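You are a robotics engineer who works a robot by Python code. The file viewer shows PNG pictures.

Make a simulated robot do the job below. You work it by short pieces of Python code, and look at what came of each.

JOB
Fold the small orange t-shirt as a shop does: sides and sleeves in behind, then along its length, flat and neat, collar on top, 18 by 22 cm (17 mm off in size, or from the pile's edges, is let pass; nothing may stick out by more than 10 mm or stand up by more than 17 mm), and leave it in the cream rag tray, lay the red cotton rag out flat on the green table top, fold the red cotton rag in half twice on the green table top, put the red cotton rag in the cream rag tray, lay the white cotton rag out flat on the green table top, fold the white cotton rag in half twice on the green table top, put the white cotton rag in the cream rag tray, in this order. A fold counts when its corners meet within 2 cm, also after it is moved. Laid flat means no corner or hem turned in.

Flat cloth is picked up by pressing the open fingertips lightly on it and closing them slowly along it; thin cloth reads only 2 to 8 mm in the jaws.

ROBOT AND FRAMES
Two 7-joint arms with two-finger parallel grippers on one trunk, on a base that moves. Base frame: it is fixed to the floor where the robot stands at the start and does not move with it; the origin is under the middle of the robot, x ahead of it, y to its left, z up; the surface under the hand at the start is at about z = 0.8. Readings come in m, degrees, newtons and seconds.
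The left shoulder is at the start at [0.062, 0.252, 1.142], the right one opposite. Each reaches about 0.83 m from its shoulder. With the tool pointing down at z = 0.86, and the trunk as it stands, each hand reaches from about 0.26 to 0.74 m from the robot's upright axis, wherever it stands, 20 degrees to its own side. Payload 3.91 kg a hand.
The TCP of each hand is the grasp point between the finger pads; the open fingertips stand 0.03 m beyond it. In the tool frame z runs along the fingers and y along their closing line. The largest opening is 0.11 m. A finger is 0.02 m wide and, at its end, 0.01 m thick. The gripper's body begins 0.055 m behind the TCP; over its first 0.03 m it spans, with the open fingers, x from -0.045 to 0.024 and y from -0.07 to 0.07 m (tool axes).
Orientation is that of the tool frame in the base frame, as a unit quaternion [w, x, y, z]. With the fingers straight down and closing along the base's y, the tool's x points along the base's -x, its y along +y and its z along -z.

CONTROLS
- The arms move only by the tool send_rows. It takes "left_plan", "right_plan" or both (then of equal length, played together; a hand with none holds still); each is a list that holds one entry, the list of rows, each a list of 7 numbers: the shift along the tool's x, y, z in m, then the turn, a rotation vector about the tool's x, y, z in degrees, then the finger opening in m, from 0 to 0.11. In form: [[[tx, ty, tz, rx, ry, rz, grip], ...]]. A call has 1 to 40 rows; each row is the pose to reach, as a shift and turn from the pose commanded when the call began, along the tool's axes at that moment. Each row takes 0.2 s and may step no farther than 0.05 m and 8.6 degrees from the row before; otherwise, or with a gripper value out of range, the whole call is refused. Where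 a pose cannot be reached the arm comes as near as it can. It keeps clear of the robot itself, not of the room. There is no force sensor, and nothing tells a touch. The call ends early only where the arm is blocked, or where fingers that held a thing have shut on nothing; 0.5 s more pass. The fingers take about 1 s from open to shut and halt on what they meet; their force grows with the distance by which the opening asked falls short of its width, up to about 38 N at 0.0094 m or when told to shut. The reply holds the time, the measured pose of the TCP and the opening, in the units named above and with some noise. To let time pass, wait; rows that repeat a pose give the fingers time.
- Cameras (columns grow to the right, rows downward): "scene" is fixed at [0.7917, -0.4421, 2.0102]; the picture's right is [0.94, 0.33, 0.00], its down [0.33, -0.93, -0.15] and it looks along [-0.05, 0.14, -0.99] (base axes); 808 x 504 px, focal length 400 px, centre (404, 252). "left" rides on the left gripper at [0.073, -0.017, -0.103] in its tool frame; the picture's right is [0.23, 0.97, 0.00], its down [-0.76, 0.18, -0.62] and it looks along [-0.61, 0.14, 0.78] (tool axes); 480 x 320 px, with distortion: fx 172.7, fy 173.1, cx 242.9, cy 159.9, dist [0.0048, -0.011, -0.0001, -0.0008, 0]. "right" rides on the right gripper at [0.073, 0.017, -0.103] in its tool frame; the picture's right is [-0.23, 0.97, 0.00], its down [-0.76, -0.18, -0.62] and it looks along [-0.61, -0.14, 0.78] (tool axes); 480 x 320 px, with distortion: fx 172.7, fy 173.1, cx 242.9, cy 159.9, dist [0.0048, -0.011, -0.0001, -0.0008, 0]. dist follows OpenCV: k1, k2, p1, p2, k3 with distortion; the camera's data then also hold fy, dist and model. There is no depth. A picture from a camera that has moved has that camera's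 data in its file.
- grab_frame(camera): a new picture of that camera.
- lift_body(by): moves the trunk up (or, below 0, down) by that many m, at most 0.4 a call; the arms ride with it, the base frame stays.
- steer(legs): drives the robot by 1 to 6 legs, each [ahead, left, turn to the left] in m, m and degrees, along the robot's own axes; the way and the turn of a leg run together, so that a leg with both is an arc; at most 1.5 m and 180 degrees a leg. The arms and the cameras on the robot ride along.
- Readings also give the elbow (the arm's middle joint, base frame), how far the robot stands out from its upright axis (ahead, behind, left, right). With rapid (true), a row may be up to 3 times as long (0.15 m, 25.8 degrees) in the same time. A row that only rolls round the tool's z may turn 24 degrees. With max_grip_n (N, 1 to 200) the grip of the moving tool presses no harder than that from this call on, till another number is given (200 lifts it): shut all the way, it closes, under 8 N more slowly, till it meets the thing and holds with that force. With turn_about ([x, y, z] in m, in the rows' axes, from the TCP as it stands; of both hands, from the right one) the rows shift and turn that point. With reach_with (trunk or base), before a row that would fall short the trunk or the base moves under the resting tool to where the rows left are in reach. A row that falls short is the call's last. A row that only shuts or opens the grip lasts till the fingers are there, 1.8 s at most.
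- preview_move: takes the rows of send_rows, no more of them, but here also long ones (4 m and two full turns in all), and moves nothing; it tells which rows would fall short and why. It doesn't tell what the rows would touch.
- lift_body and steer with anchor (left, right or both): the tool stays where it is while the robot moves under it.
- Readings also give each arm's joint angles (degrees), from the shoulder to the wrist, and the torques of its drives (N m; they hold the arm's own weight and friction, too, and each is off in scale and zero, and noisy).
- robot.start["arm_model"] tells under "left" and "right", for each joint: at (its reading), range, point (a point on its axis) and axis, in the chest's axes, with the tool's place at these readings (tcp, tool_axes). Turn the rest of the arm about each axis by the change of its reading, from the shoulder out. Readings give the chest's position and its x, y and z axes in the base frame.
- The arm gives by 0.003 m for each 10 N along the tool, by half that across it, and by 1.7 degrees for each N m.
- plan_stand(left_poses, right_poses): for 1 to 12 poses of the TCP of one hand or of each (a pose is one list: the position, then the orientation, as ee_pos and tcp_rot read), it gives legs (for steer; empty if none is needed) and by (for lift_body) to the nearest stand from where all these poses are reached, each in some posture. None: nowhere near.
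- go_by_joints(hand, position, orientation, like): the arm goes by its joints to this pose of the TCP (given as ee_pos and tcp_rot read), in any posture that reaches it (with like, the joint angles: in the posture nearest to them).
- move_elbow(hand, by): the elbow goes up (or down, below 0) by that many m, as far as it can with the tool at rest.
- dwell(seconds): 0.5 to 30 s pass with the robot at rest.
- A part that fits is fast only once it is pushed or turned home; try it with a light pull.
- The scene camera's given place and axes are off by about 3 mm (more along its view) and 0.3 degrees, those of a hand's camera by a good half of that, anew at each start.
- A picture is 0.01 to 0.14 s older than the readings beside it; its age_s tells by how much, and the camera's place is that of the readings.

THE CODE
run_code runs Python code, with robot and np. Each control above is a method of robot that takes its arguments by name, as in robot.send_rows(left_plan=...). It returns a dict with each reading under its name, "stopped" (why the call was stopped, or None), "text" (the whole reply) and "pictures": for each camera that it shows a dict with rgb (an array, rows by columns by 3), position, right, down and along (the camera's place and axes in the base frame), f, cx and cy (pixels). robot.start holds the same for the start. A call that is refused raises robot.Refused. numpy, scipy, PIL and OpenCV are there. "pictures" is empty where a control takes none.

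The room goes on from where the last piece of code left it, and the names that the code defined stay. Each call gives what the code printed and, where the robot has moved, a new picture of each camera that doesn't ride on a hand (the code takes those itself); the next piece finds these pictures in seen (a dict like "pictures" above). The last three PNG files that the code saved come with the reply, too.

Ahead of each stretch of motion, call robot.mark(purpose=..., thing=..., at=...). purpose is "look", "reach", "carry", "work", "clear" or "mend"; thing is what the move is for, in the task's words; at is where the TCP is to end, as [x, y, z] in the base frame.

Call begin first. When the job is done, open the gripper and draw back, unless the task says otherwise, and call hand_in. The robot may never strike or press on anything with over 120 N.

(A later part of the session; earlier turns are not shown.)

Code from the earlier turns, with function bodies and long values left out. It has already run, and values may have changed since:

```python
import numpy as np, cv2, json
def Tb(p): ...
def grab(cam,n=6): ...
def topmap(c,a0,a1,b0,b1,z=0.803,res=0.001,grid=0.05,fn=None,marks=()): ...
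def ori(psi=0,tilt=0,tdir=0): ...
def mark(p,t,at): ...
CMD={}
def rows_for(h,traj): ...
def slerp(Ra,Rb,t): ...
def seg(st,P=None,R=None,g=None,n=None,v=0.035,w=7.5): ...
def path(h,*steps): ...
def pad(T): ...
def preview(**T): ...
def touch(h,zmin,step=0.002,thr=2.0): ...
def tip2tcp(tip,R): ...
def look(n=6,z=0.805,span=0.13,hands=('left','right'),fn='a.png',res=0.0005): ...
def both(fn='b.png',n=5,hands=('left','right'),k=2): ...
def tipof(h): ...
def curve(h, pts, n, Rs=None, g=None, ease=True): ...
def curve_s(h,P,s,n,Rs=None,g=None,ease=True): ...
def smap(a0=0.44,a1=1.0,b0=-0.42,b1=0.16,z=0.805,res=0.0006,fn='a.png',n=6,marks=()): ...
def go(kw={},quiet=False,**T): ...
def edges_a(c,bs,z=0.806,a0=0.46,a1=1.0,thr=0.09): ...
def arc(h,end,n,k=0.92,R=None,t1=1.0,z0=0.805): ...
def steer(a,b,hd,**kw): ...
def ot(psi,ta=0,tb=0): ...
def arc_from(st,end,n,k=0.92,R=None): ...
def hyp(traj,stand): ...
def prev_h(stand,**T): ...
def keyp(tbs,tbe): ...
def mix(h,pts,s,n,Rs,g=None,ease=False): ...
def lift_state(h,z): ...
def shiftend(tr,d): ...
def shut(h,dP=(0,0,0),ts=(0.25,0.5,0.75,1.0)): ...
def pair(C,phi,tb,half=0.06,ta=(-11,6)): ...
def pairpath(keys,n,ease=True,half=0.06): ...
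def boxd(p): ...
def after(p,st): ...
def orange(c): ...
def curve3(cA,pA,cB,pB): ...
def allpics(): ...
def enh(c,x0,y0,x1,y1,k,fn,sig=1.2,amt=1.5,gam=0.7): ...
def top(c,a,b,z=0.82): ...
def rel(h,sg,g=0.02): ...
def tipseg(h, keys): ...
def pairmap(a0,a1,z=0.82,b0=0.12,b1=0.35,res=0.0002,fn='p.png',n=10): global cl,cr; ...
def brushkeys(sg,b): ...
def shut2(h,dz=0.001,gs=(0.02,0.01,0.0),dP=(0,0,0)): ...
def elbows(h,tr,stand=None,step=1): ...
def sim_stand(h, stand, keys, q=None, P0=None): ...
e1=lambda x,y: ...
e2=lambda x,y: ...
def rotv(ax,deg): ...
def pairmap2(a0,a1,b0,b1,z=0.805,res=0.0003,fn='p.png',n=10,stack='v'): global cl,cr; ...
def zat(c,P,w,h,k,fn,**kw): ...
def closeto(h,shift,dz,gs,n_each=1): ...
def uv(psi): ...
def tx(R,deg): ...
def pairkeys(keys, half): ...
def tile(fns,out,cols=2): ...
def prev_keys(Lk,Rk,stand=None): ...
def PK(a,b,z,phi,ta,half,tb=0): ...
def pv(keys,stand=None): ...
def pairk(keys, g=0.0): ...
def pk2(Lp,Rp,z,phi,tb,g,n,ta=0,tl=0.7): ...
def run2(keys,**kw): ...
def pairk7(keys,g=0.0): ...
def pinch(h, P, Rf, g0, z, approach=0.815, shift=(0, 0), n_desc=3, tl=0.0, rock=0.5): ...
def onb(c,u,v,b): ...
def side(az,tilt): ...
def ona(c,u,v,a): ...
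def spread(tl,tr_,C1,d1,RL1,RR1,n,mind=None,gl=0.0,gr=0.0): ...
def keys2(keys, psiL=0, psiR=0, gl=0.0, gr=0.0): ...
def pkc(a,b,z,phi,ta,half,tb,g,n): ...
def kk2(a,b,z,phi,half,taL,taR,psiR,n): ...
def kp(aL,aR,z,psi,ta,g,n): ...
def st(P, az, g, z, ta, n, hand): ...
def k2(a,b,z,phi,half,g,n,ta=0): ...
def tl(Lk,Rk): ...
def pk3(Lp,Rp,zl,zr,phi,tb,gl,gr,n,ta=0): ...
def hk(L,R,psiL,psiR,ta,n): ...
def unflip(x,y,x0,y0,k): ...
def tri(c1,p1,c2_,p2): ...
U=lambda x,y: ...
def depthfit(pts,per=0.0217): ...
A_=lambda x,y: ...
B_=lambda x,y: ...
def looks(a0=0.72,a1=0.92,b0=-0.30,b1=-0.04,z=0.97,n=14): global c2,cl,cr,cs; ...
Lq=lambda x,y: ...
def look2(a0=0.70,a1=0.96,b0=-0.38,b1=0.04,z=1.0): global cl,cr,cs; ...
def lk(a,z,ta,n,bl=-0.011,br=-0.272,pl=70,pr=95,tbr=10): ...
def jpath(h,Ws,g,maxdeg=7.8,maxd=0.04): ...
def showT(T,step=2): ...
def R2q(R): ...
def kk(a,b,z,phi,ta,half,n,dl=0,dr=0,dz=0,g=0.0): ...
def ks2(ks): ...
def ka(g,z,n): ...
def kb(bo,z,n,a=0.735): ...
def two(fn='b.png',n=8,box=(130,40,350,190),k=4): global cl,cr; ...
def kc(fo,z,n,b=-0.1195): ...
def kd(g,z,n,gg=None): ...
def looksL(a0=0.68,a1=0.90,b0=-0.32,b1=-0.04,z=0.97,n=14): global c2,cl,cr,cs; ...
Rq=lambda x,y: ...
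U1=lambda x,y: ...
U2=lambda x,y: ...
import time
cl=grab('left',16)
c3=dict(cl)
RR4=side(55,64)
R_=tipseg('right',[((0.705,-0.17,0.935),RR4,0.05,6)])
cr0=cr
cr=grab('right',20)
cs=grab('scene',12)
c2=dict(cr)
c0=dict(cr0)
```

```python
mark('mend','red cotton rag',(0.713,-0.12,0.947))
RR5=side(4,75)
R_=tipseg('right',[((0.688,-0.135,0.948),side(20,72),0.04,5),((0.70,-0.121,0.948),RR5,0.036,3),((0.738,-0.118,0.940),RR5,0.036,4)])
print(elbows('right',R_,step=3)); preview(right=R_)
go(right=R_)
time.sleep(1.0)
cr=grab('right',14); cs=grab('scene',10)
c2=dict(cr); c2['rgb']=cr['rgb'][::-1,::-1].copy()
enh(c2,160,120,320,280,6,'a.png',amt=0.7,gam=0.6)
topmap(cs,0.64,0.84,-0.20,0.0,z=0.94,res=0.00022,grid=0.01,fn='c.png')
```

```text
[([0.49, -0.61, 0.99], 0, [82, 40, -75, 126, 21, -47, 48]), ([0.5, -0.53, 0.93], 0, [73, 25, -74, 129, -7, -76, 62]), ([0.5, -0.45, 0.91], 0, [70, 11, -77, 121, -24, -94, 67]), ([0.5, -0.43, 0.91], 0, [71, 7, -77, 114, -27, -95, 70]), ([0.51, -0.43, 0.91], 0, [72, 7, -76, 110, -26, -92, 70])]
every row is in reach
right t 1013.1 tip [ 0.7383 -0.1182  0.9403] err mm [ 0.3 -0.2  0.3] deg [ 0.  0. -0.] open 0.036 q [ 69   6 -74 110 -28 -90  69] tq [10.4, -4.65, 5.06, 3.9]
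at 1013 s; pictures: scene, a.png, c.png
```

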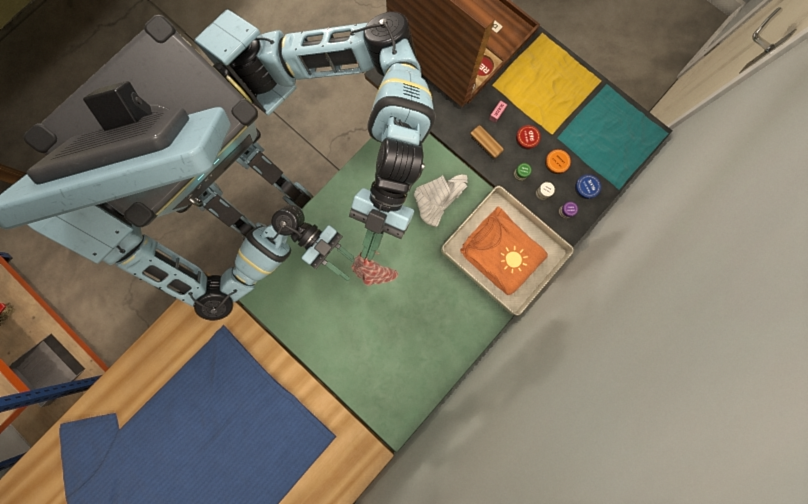

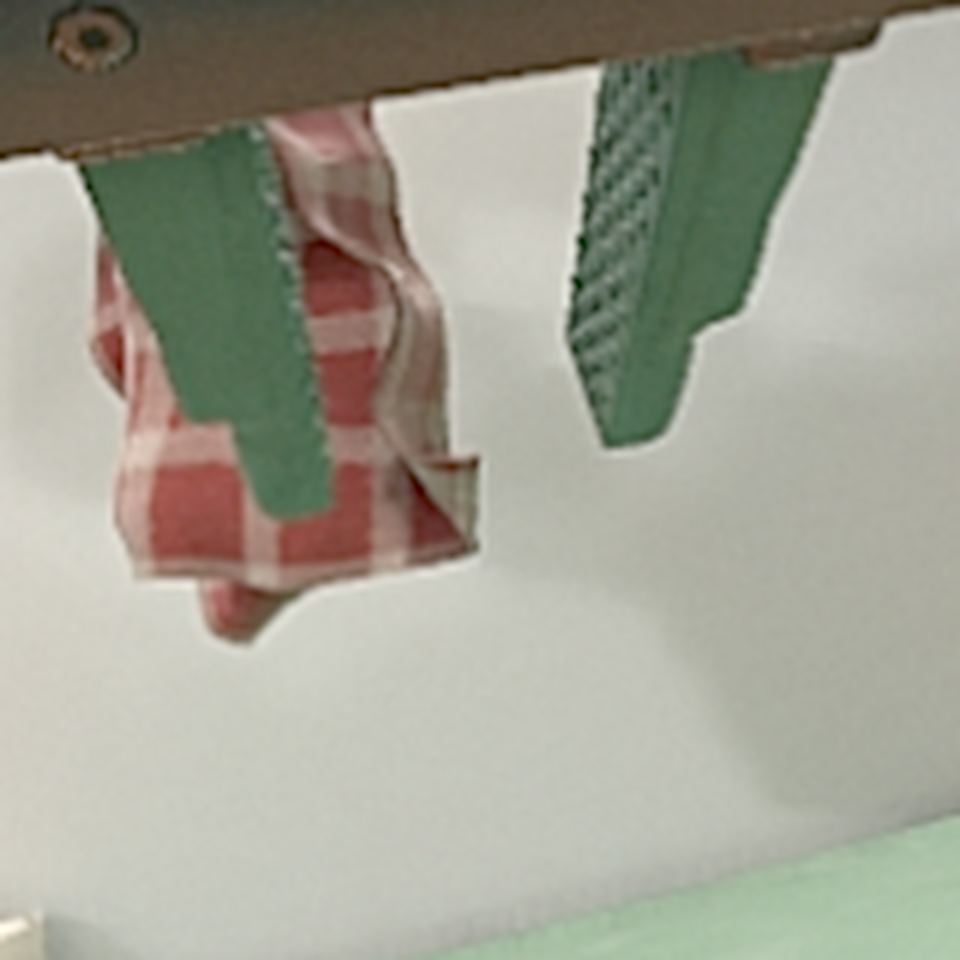

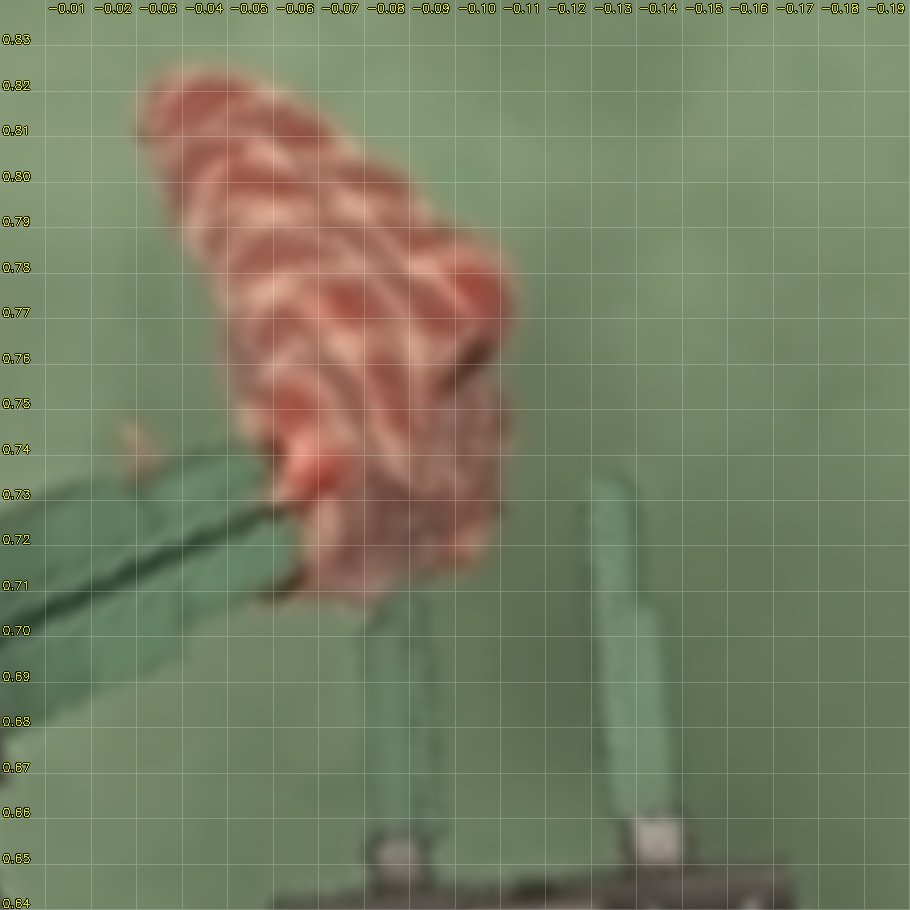

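```python
mark('mend','red cotton rag',(0.713,-0.119,0.946))
go(right=tipseg('right',[((0.741,-0.1175,0.9385),RR5,0.026,1),((0.742,-0.117,0.938),RR5,0.016,1),((0.742,-0.117,0.938),RR5,0.0,1),((0.742,-0.117,0.938),RR5,0.0,2)]))
cr=grab('right',10)
c2=dict(cr); c2['rgb']=cr['rgb'][::-1,::-1].copy()
enh(c2,160,120,320,280,6,'a.png',amt=0.7,gam=0.6)
phi=20; yy,ff=uv(phi)
RLs=rotv(ff,-20)@ori(phi-90); RRs=ori(phi+90)
tLc=tipof('left'); tRc=tipof('right'); print(np.linalg.norm(tLc-tRc))
L,R_=spread(tLc,tRc,(0.76,-0.06,1.12),yy*0.235,RLs,RRs,22,mind=0.02)
preview(left=L,right=R_)
print(elbows('left',L,step=4)); print(elbows('right',R_,step=4))
```

```text
right t 1015.3 tip [ 0.7421 -0.1177  0.9386] err mm [ 0.1 -0.6  0.6] deg [ 0.  0. -0.] open 0.0019 q [ 69   6 -74 109 -28 -89  69] tq [10.68, -5.2, 5.4, 3.42]
0.25787012234844114
every row is in reach
[([0.51, 0.29, 1.23], 0, [136, 44, -85, 91, 124, -62, -24]), ([0.5, 0.3, 1.24], 0, [138, 46, -86, 91, 124, -67, -24]), ([0.48, 0.31, 1.24], 0, [140, 48, -88, 92, 123, -73, -24]), ([0.48, 0.32, 1.24], 0, [141, 50, -90, 94, 121, -79, -24]), ([0.47, 0.32, 1.24], 0, [142, 50, -93, 95, 119, -82, -23]), ([0.47, 0.32, 1.25], 0, [143, 50, -94, 96, 117, -85, -22]), ([0.47, 0.32, 1.25], 0, [143, 50, -95, 97, 116, -85, -22])]
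[([0.5, -0.43, 0.91], 0, [71, 8, -73, 111, -24, -89, 65]), ([0.53, -0.48, 0.95], 0, [78, 15, -68, 117, 0, -85, 49]), ([0.56, -0.51, 1.01], 0, [89, 20, -61, 113, 33, -84, 24]), ([0.58, -0.49, 1.07], 0, [101, 16, -55, 97, 60, -93, -7]), ([0.6, -0.43, 1.14], 0, [113, 7, -55, 72, 72, -106, -35]), ([0.59, -0.37, 1.21], 0, [125, -4, -61, 45, 75, -114, -59]), ([0.58, -0.35, 1.22], 0, [128, -7, -64, 38, 78, -114, -65])]
at 1015 s; pictures: scene, a.png
```

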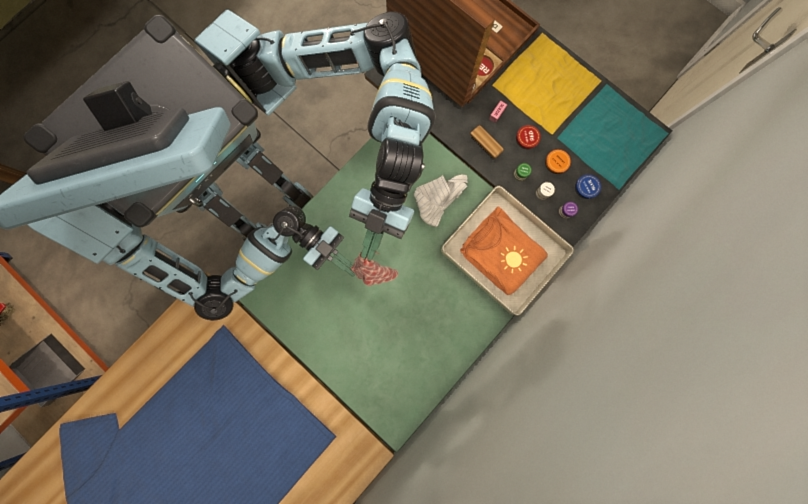

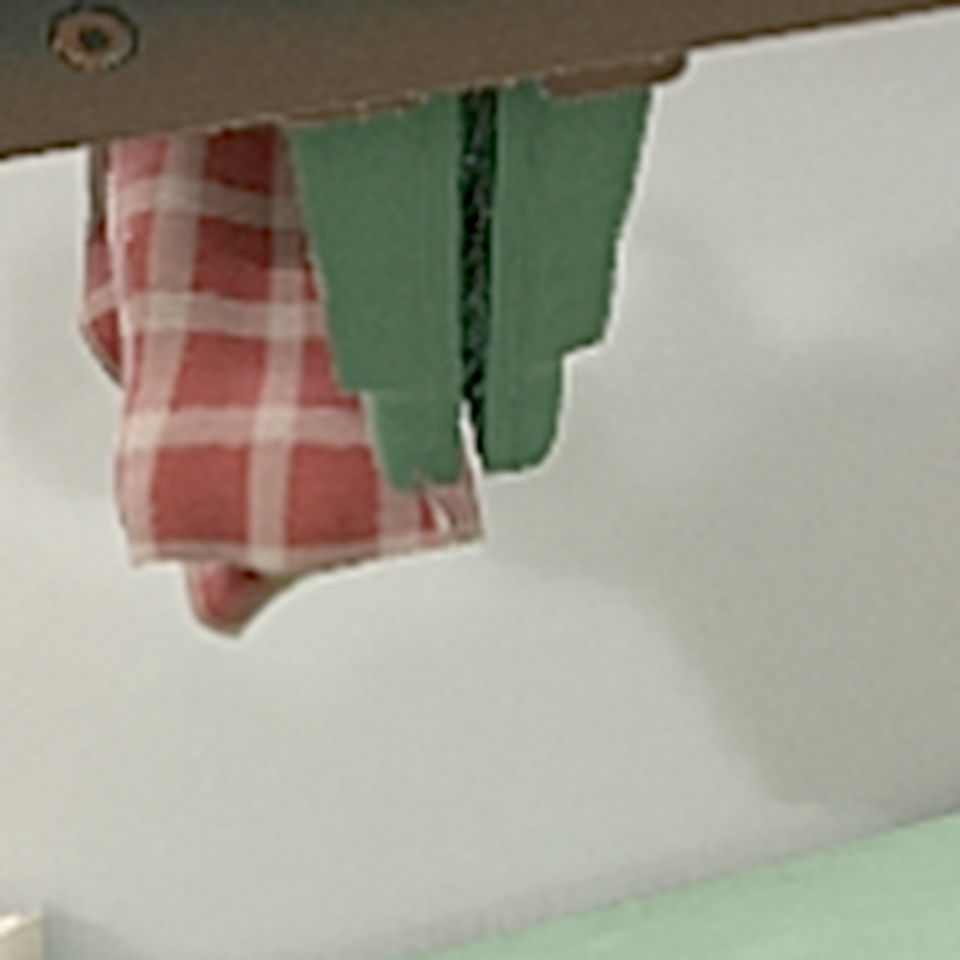

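```python
mark('mend','red cotton rag',(0.80,-0.18,1.13))
RRs=rotv(ff,8)@ori(phi+90)
L,R_=spread(tLc,tRc,(0.765,-0.055,1.105),yy*0.252,RLs,RRs,20,mind=0.025)
if True:
    preview(left=L,right=R_)
    go(left=L,right=R_)
time.sleep(2.7)
look2(0.60,0.92,-0.28,0.14,z=1.05)
```

```text
every row is in reach
left t 1019.8 tip [0.722  0.0632 1.1044] err mm [ 0.  -0.2 -0.6] deg [-0.  -0.   0.2] open 0.0019 q [141  53 -96  98 115 -84 -23] tq [16.0, -1.63, 7.99, -1.05]
right t 1019.8 tip [ 0.8084 -0.1745  1.1054] err mm [ 0.2 -1.1  0.4] deg [-0.  -0.1  0. ] open 0.0017 q [ 125   -4  -66   39   85 -109  -65] tq [17.18, 1.88, 4.36, 0.99]
at 1020 s; pictures: scene, c.png, b.png
```

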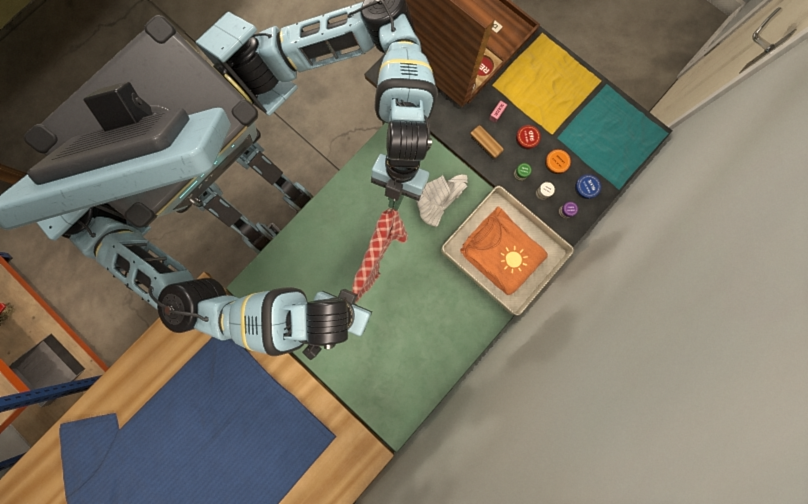

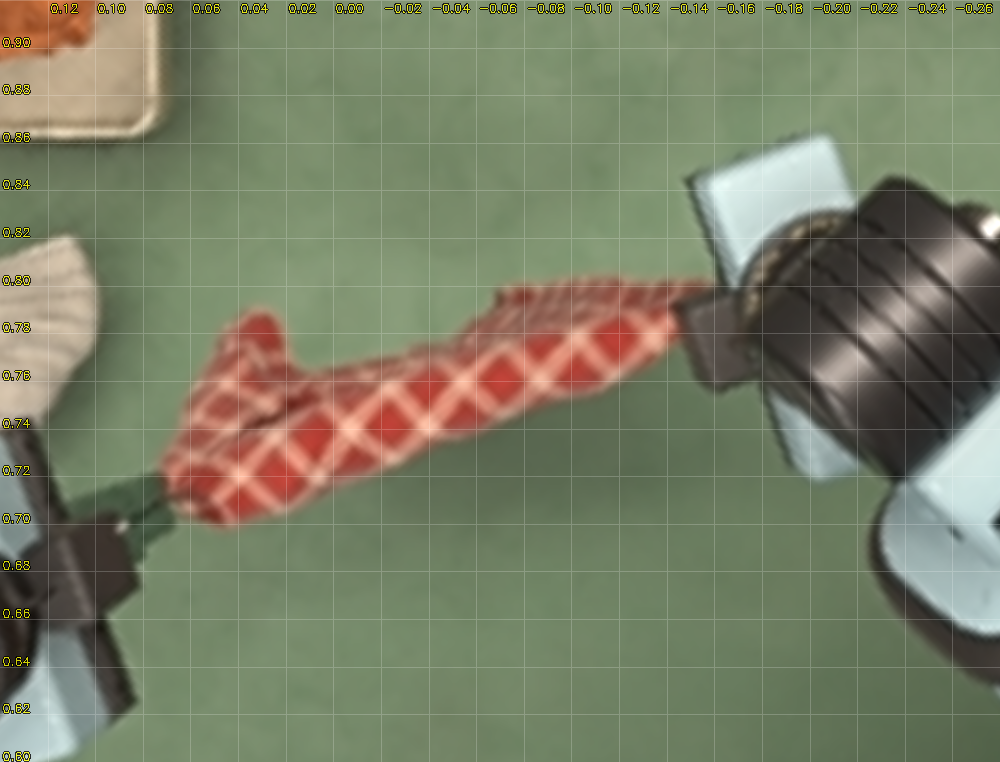

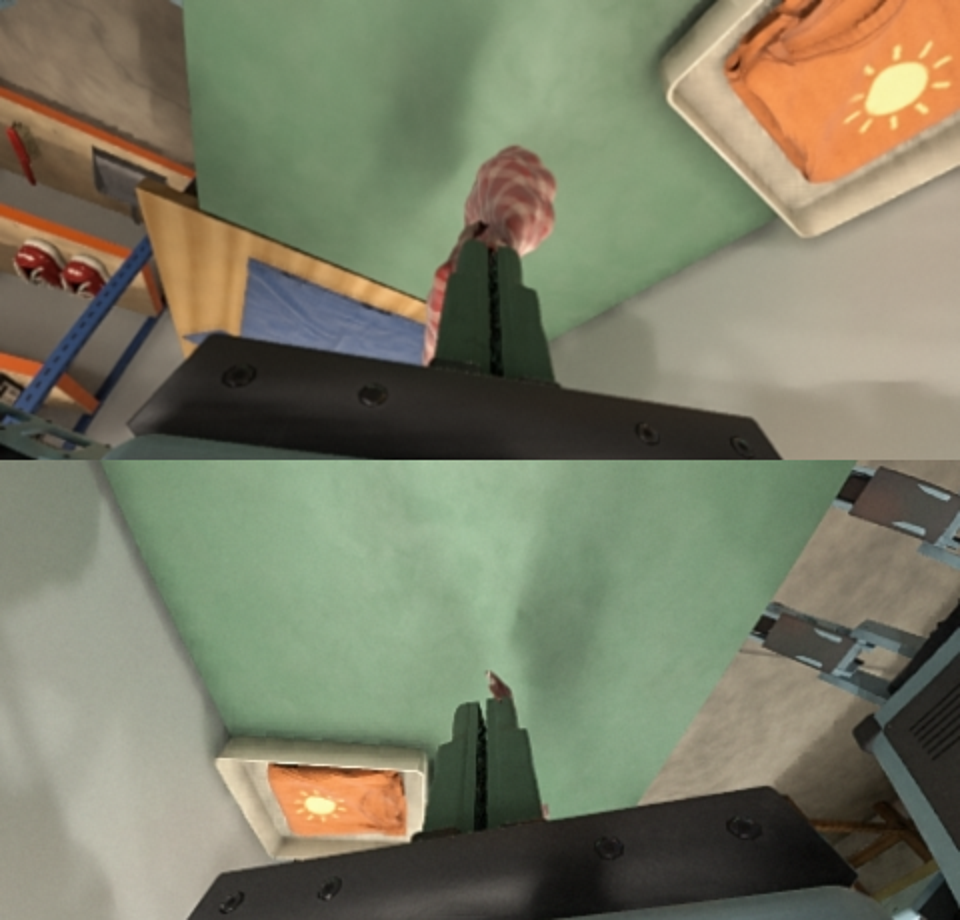

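```python
cs=grab('scene',24); cl=grab('left',16); cr=grab('right',12)
topmap(cs,0.68,0.84,-0.19,0.10,z=1.09,res=0.00022,grid=0.02,fn='c.png')
enh(cl,190,55,310,190,7,'a.png',amt=0.7,gam=0.7)
enh(cr,200,80,310,200,7,'b.png',amt=0.7,gam=0.7)
```

```text
at 1020 s; pictures: c.png, a.png, b.png
```

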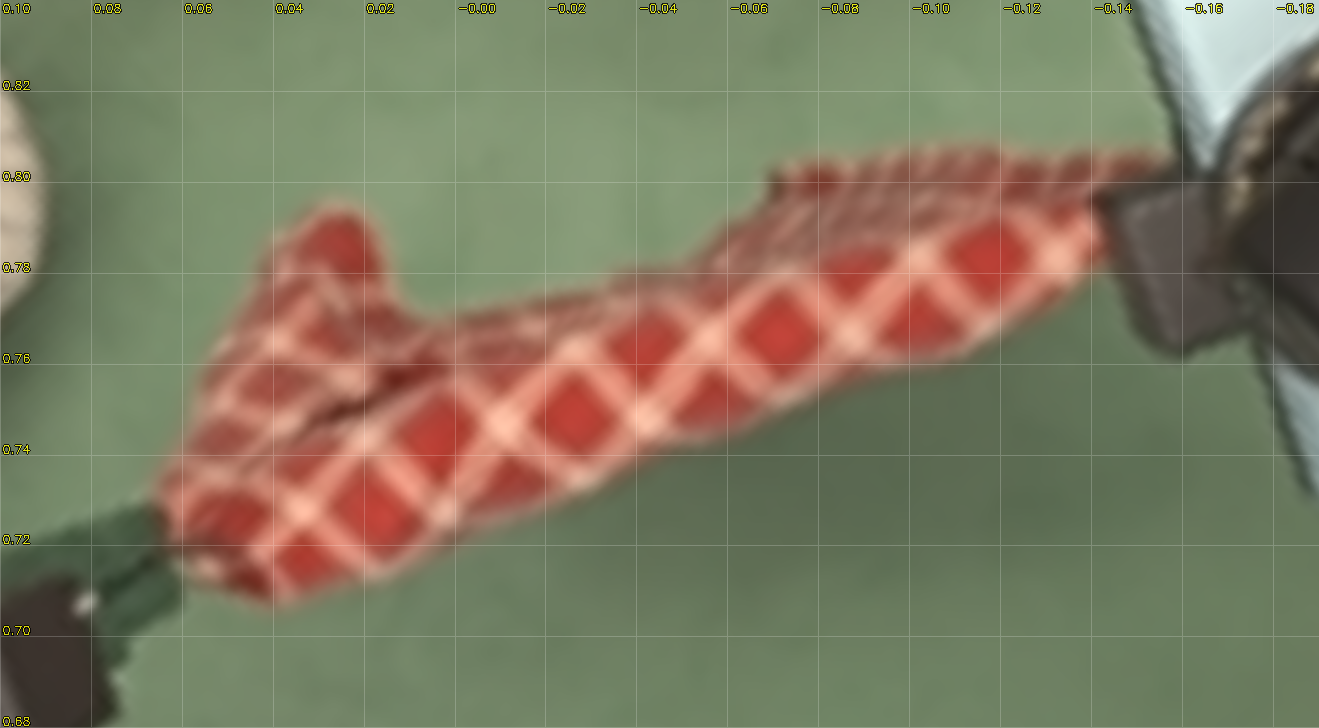

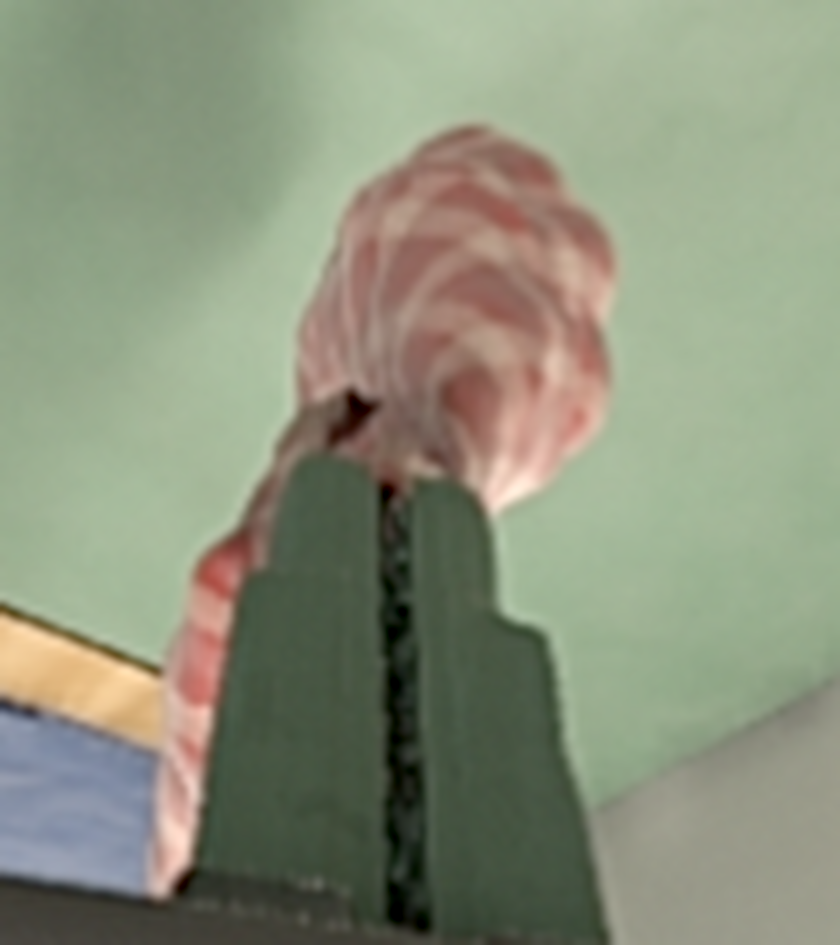

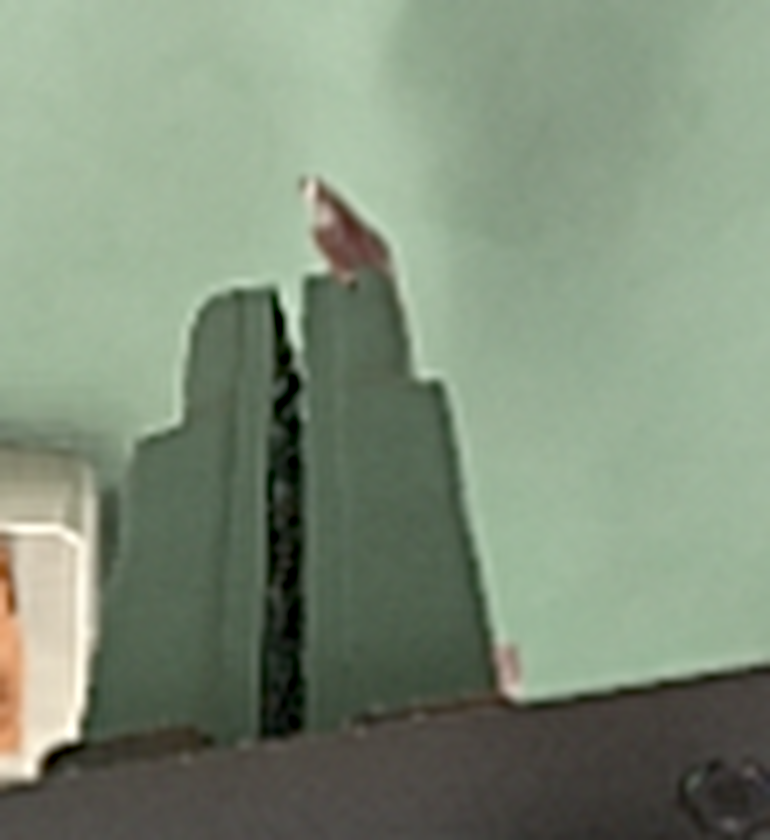

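```python
def lk(a,b,z,phi,ta,half,n,tbl=20,tbr=8,g=0.0):
    l,_=PK(a,b,z,phi,ta,half,tbl); _,r=PK(a,b,z,phi,ta,half,tbr)
    return (l[0],l[1],g,n),(r[0],r[1],g,n)
ksA=[lk(0.83,-0.10,1.085,4,25,0.133,8),lk(0.835,-0.11,1.035,0,28,0.134,3),lk(0.80,-0.11,1.005,0,30,0.134,3),lk(0.745,-0.11,0.96,0,32,0.134,3),lk(0.685,-0.11,0.905,0,35,0.134,4),lk(0.63,-0.11,0.85,0,38,0.134,4),lk(0.595,-0.11,0.82,0,40,0.134,3)]
L,R_=ks2(ksA)
preview(left=L,right=R_)
print(elbows('left',L,step=4)); print(elbows('right',R_,step=4))
```

```text
every row is in reach
[([0.47, 0.33, 1.24], 0, [141, 51, -95, 97, 113, -82, -26]), ([0.49, 0.31, 1.23], 0, [138, 48, -96, 95, 104, -74, -35]), ([0.5, 0.3, 1.22], 0, [134, 46, -97, 93, 97, -64, -44]), ([0.49, 0.32, 1.19], 0, [130, 50, -99, 102, 89, -56, -41]), ([0.46, 0.35, 1.17], 0, [125, 58, -101, 120, 72, -52, -27]), ([0.43, 0.37, 1.13], 0, [116, 64, -103, 133, 50, -51, -14]), ([0.41, 0.38, 1.1], 0, [103, 67, -106, 141, 25, -51, -2]), ([0.39, 0.38, 1.08], 2, [93, 68, -108, 143, 10, -52, 4])]
[([0.59, -0.39, 1.2], 0, [124, 1, -65, 47, 84, -107, -61]), ([0.59, -0.46, 1.17], 0, [119, 12, -64, 69, 77, -99, -47]), ([0.59, -0.51, 1.14], 0, [114, 20, -65, 83, 67, -93, -37]), ([0.57, -0.54, 1.11], 0, [108, 25, -68, 97, 60, -90, -27]), ([0.55, -0.56, 1.07], 0, [100, 31, -71, 115, 52, -91, -15]), ([0.53, -0.58, 1.03], 0, [93, 33, -77, 128, 39, -92, -6]), ([0.51, -0.58, 0.99], 0, [84, 34, -86, 135, 23, -94, 1]), ([0.5, -0.58, 0.97], 0, [79, 34, -92, 138, 12, -95, 5])]
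at 1020 s; pictures: scene
```

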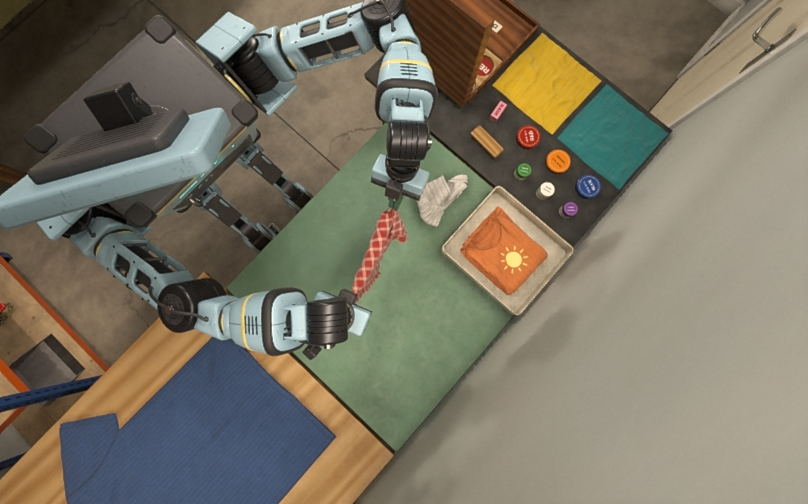

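```python
mark('mend','red cotton rag',(0.60,-0.24,0.845))
ksA=[lk(0.84,-0.105,1.085,4,27,0.133,8),lk(0.848,-0.115,1.035,0,30,0.134,3),lk(0.815,-0.115,1.005,0,30,0.134,3),lk(0.76,-0.115,0.96,0,32,0.134,3),lk(0.70,-0.115,0.905,0,35,0.134,4),lk(0.648,-0.115,0.85,0,37,0.134,4),lk(0.615,-0.115,0.82,0,38,0.134,3)]
L,R_=ks2(ksA)
go(left=L,right=R_)
cs=smap(0.52,0.94,-0.34,0.16,z=0.81,res=0.0005,fn='c.png',n=10)
two(box=(100,0,380,190),k=3)
```

```text
left t 1025.9 tip [0.6145 0.0181 0.8202] err mm [-0.5 -0.8  0.2] deg [-0.3  0.1  0.2] open 0.0019 q [  98   66 -110  140   15  -51    4] tq [10.14, 3.73, 5.5, 4.08]
right t 1025.9 tip [ 0.6156 -0.2496  0.8207] err mm [ 0.7 -0.6  0.8] deg [0.1 0.2 0. ] open 0.0017 q [ 84  35 -93 135  18 -90   5] tq [9.28, 0.41, 5.8, 2.82]
at 1026 s; pictures: scene, c.png, b.png
```

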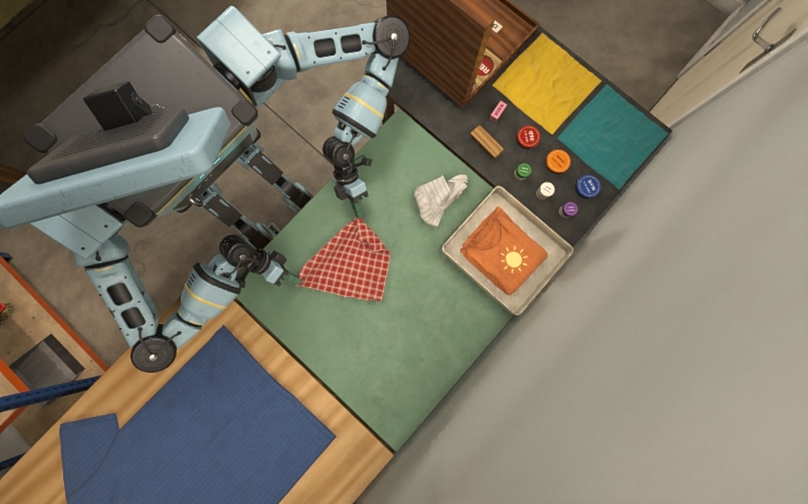

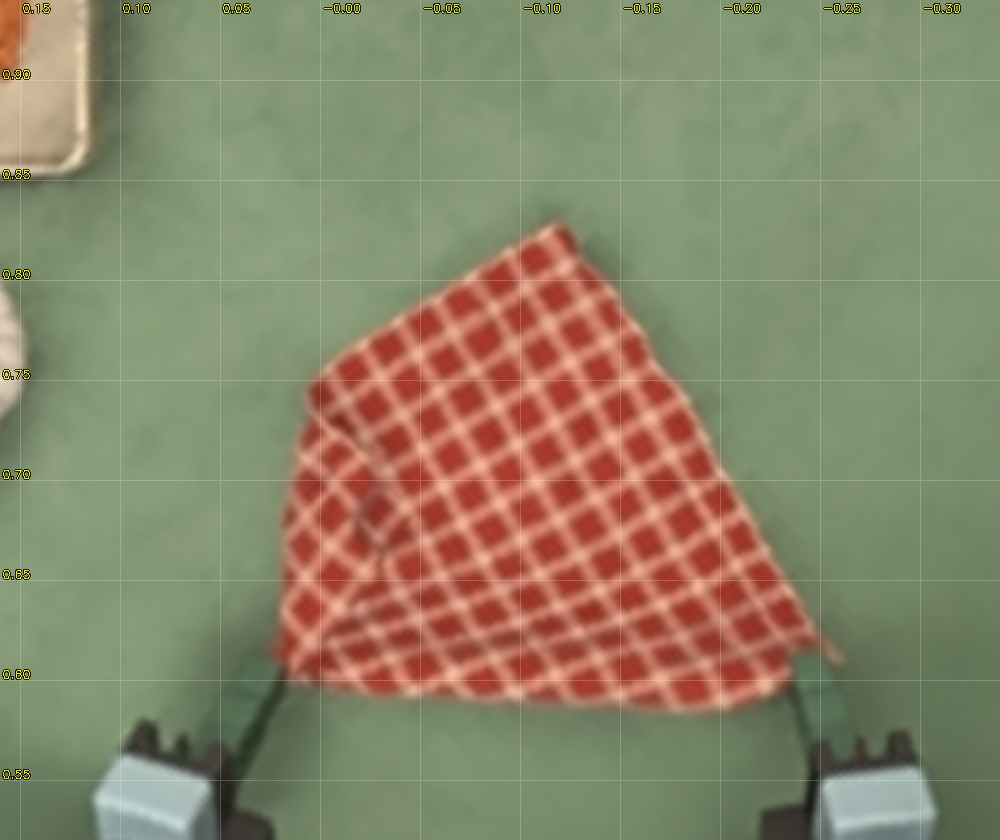

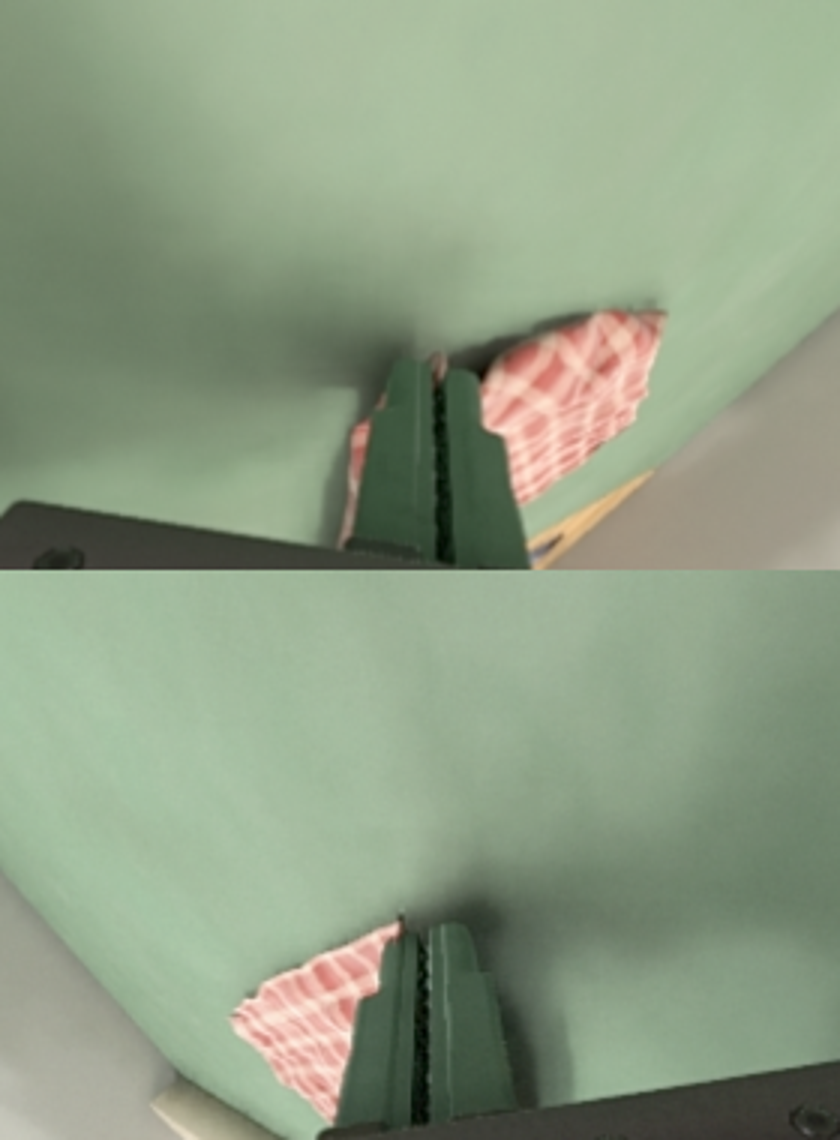

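```python
mark('mend','red cotton rag',(0.794,-0.134,0.86))
RL0=CMD['left'][1]; RA=tx(ori(-57),0.7)
L=tipseg('left',[((0.613,0.019,0.82),RL0,0.03,2),((0.615,0.02,0.85),slerp(RL0,RA,0.15),0.04,2),((0.70,-0.05,0.875),slerp(RL0,RA,0.6),0.04,4),((0.794,-0.134,0.835),RA,0.04,5)])
print(elbows('left',L,step=4))
go(left=L)
cl=grab('left',14)
topmap(cl,0.74,0.86,-0.19,-0.05,z=0.804,res=0.00015,grid=0.01,fn='a.png')
enh(cl,150,30,340,170,5,'b.png',amt=0.7,gam=0.8)
```

```text
[([0.41, 0.38, 1.08], 0, [99, 66, -109, 140, 16, -52, 3]), ([0.47, 0.35, 1.11], 0, [109, 56, -104, 137, 43, -65, 6]), ([0.56, 0.24, 1.12], 0, [112, 32, -95, 106, 73, -77, 7]), ([0.59, 0.1, 1.09], 0, [107, 7, -91, 60, 84, -84, -3]), ([0.59, 0.1, 1.09], 0, [107, 7, -91, 60, 84, -84, -3])]
left t 1029.1 tip [ 0.7934 -0.134   0.8344] err mm [-0.6 -0.1 -0.6] deg [ 0.2 -0.  -0.1] open 0.0398 q [109   7 -95  60  87 -82  -3] tq [22.71, 0.76, 6.64, 1.04]
at 1029 s; pictures: scene, a.png, b.png
```

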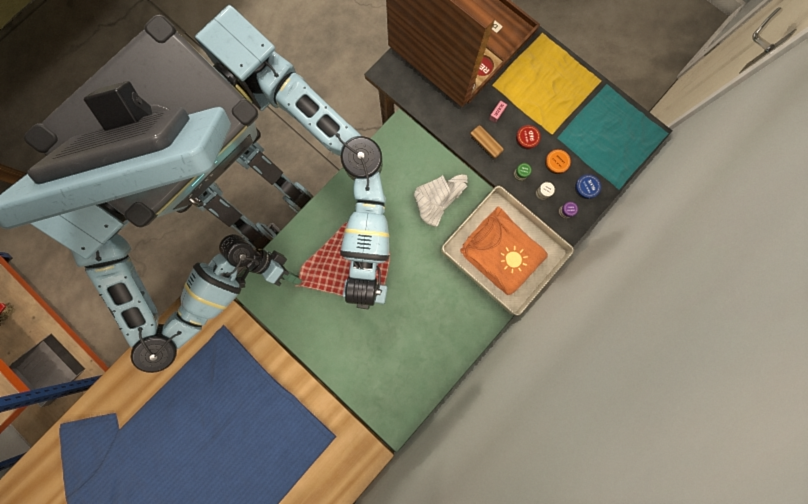

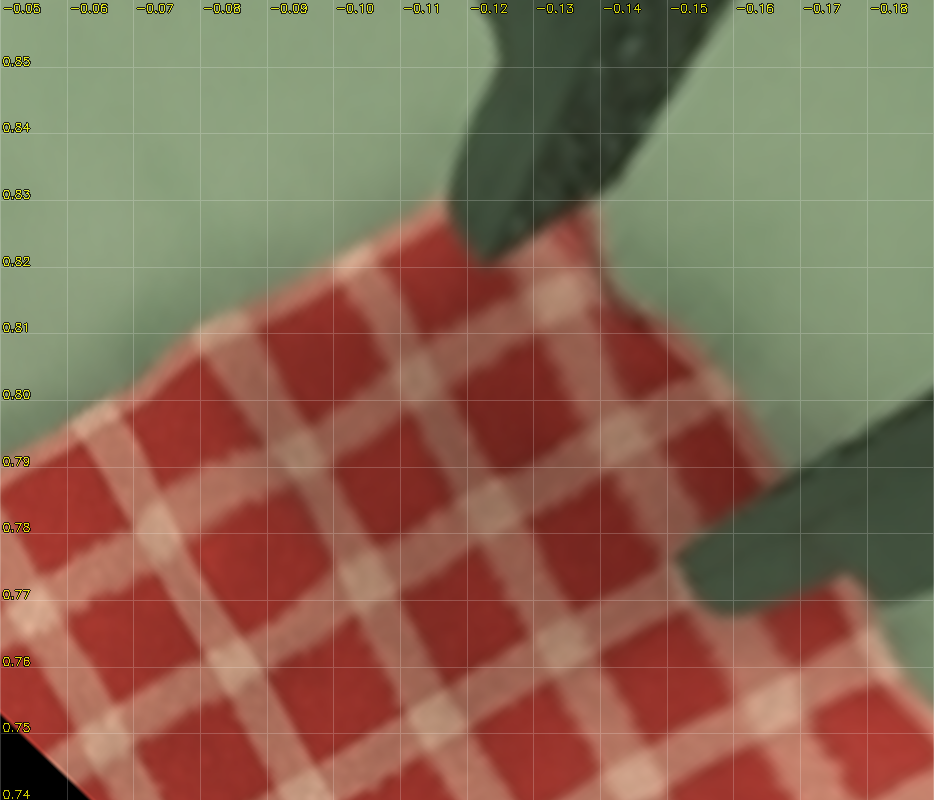

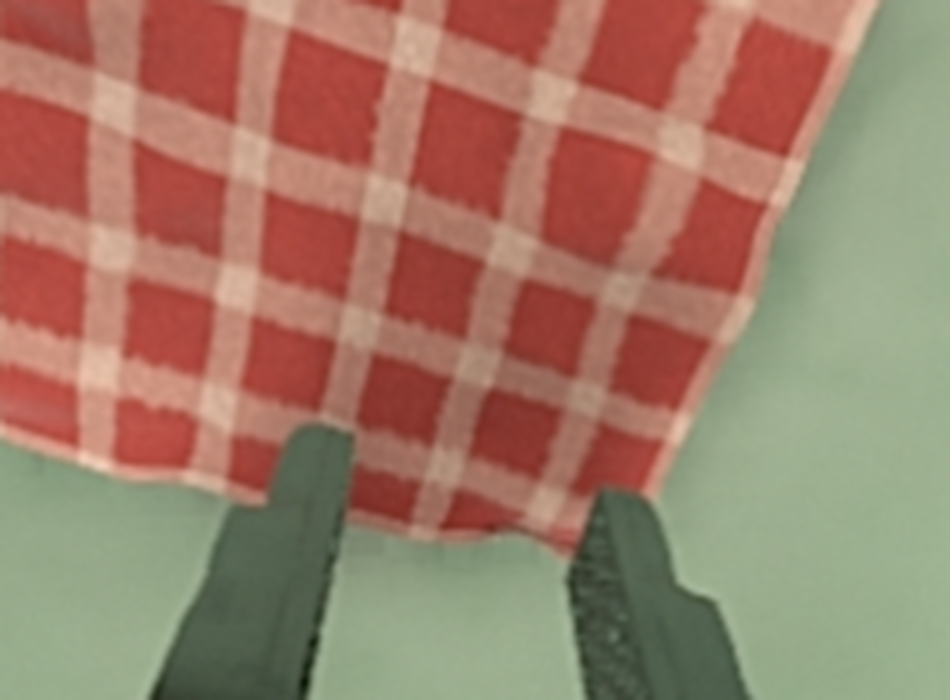

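```python
mark('mend','red cotton rag',(0.798,-0.141,0.832))
RA=tx(ori(-55.5),0.7)
go(left=pinch('left',(0.7985,-0.141),RA,0.04,0.8022,approach=0.815,rock=0))
cl=grab('left',10)
enh(cl,150,30,340,170,5,'b.png',amt=0.7,gam=0.8)
```

```text
left t 1038.3 tip [ 0.7982 -0.1416  0.8041] err mm [-0.5 -0.5  1.9] deg [-0.1 -0.3 -0.1] open 0.0019 q [106   4 -97  56  87 -78  -4] tq [19.75, 1.06, 5.11, -0.27]
at 1038 s; pictures: scene, b.png
```

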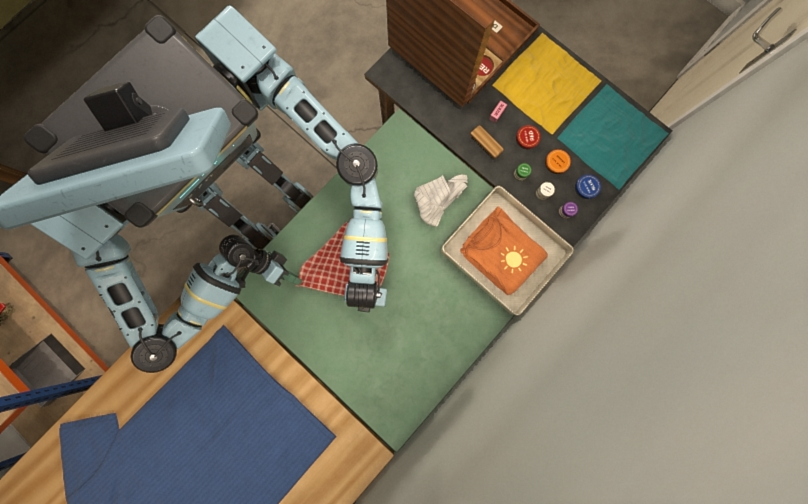

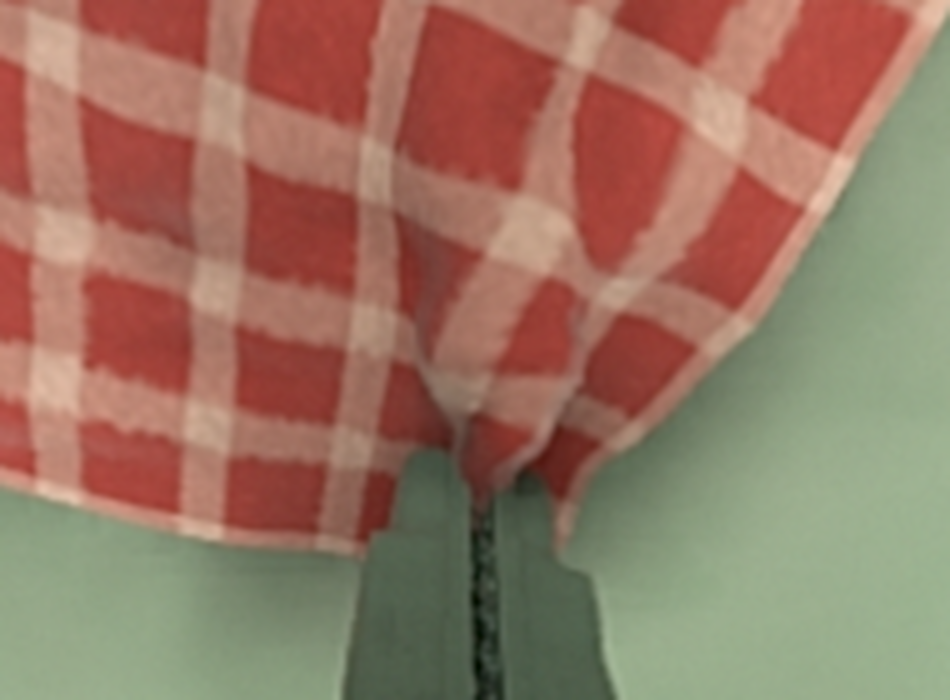

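```python
def fk2(a,b,z,phi,ta,half,n,tb=45,g=0.0,dz=0.0):
    yy,ff=uv(phi); T=rotv(-yy,ta) if ta else np.eye(3); C=np.array([a,b,z])
    return (C+yy*half,tx(T@ori(phi),0.7),g,n),(C-yy*half+np.array([0,0,dz]),T@rotv(ff,tb)@ori(phi+180),g,n)
print(tipof('left'),tipof('right'))
ksB=[fk2(0.703,-0.19,0.845,-58,0,0.1055,5,tb=40,dz=0.005),fk2(0.69,-0.17,0.93,-48,8,0.1055,4,tb=40),fk2(0.665,-0.16,1.03,-26,16,0.1055,5,tb=40),fk2(0.625,-0.162,1.09,0,18,0.1055,6,tb=40)]
L,R_=ks2(ksB)
preview(left=L,right=R_)
print(elbows('left',L,step=4)); print(elbows('right',R_,step=4))
print(ksB[-1][1][1].round(2))
```

```text
[ 0.7985 -0.141   0.8022] [ 0.615 -0.249  0.82 ]
right hand would fall short: row 10, 11 (row 10: joint 4 at its end (1 is at the shoulder); short by 0.011 m and 2.0 degrees; another posture of the arm reaches the last pose; with reach_with the robot looks for a place from which the rows are in reach)
[([0.59, 0.08, 1.09], 0, [108, 5, -96, 56, 87, -79, -4]), ([0.59, 0.1, 1.11], 0, [111, 7, -95, 62, 89, -82, -3]), ([0.58, 0.18, 1.15], 0, [117, 22, -90, 85, 89, -82, 14]), ([0.56, 0.24, 1.19], 0, [124, 32, -86, 104, 89, -85, 42]), ([0.54, 0.25, 1.22], 0, [131, 35, -84, 116, 92, -91, 69]), ([0.53, 0.25, 1.25], 0, [137, 35, -82, 122, 97, -96, 88])]
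[([0.51, -0.6, 1.0], 0, [86, 37, -93, 137, 19, -88, 1]), ([0.5, -0.63, 1.04], 0, [94, 44, -96, 139, 26, -73, -19]), ([0.52, -0.62, 1.1], 5, [107, 43, -91, 143, 42, -77, -30]), ([0.49, -0.66, 1.15], 2, [117, 51, -83, 143, 63, -67, -57]), ([0.47, -0.68, 1.16], 0, [119, 57, -76, 137, 85, -61, -88]), ([0.47, -0.68, 1.16], 0, [119, 57, -71, 129, 101, -62, -112])]
[[ 0.95  0.2   0.24]
 [-0.   -0.77  0.64]
 [ 0.31 -0.61 -0.73]]
at 1038 s; pictures: scene
```

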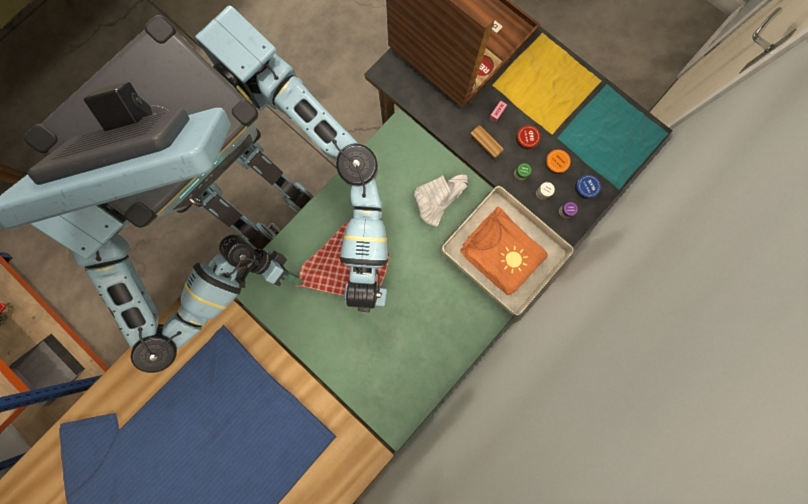

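```python
mark('mend','red cotton rag',(0.62,-0.06,1.12))
ksB=[fk2(0.708,-0.19,0.845,-58,0,0.1055,5,tb=38,dz=0.005),fk2(0.71,-0.17,0.93,-46,4,0.1055,4,tb=35),fk2(0.685,-0.16,1.03,-22,12,0.1055,5,tb=35),fk2(0.625,-0.162,1.09,0,16,0.1055,6,tb=38)]
L,R_=ks2(ksB)
r=robot.preview_move(left_plan=[rows_for('left',L)],right_plan=[rows_for('right',R_)]); print(r['text'][:300])
if 'every row' in r['text']:
    go(left=L,right=R_)
    time.sleep(2.7)
    look2(0.50,0.80,-0.36,0.04,z=1.0)
```

```text
every row is in reach
left t 1042.8 tip [ 0.6247 -0.0567  1.0897] err mm [-0.2 -0.1 -0.3] deg [-0.2  0.1 -0. ] open 0.0019 q [137  35 -84 121  99 -95  87] tq [14.96, 1.1, 7.02, -3.04]
right t 1042.8 tip [ 0.6254 -0.2678  1.0905] err mm [ 0.4 -0.4  0.5] deg [ 0.1 -0.2  0.2] open 0.0017 q [ 123   56  -76  128  103  -62 -111] tq [11.05, -0.18, 7.39, -1.8]
at 1045 s; pictures: scene, c.png, b.png
```

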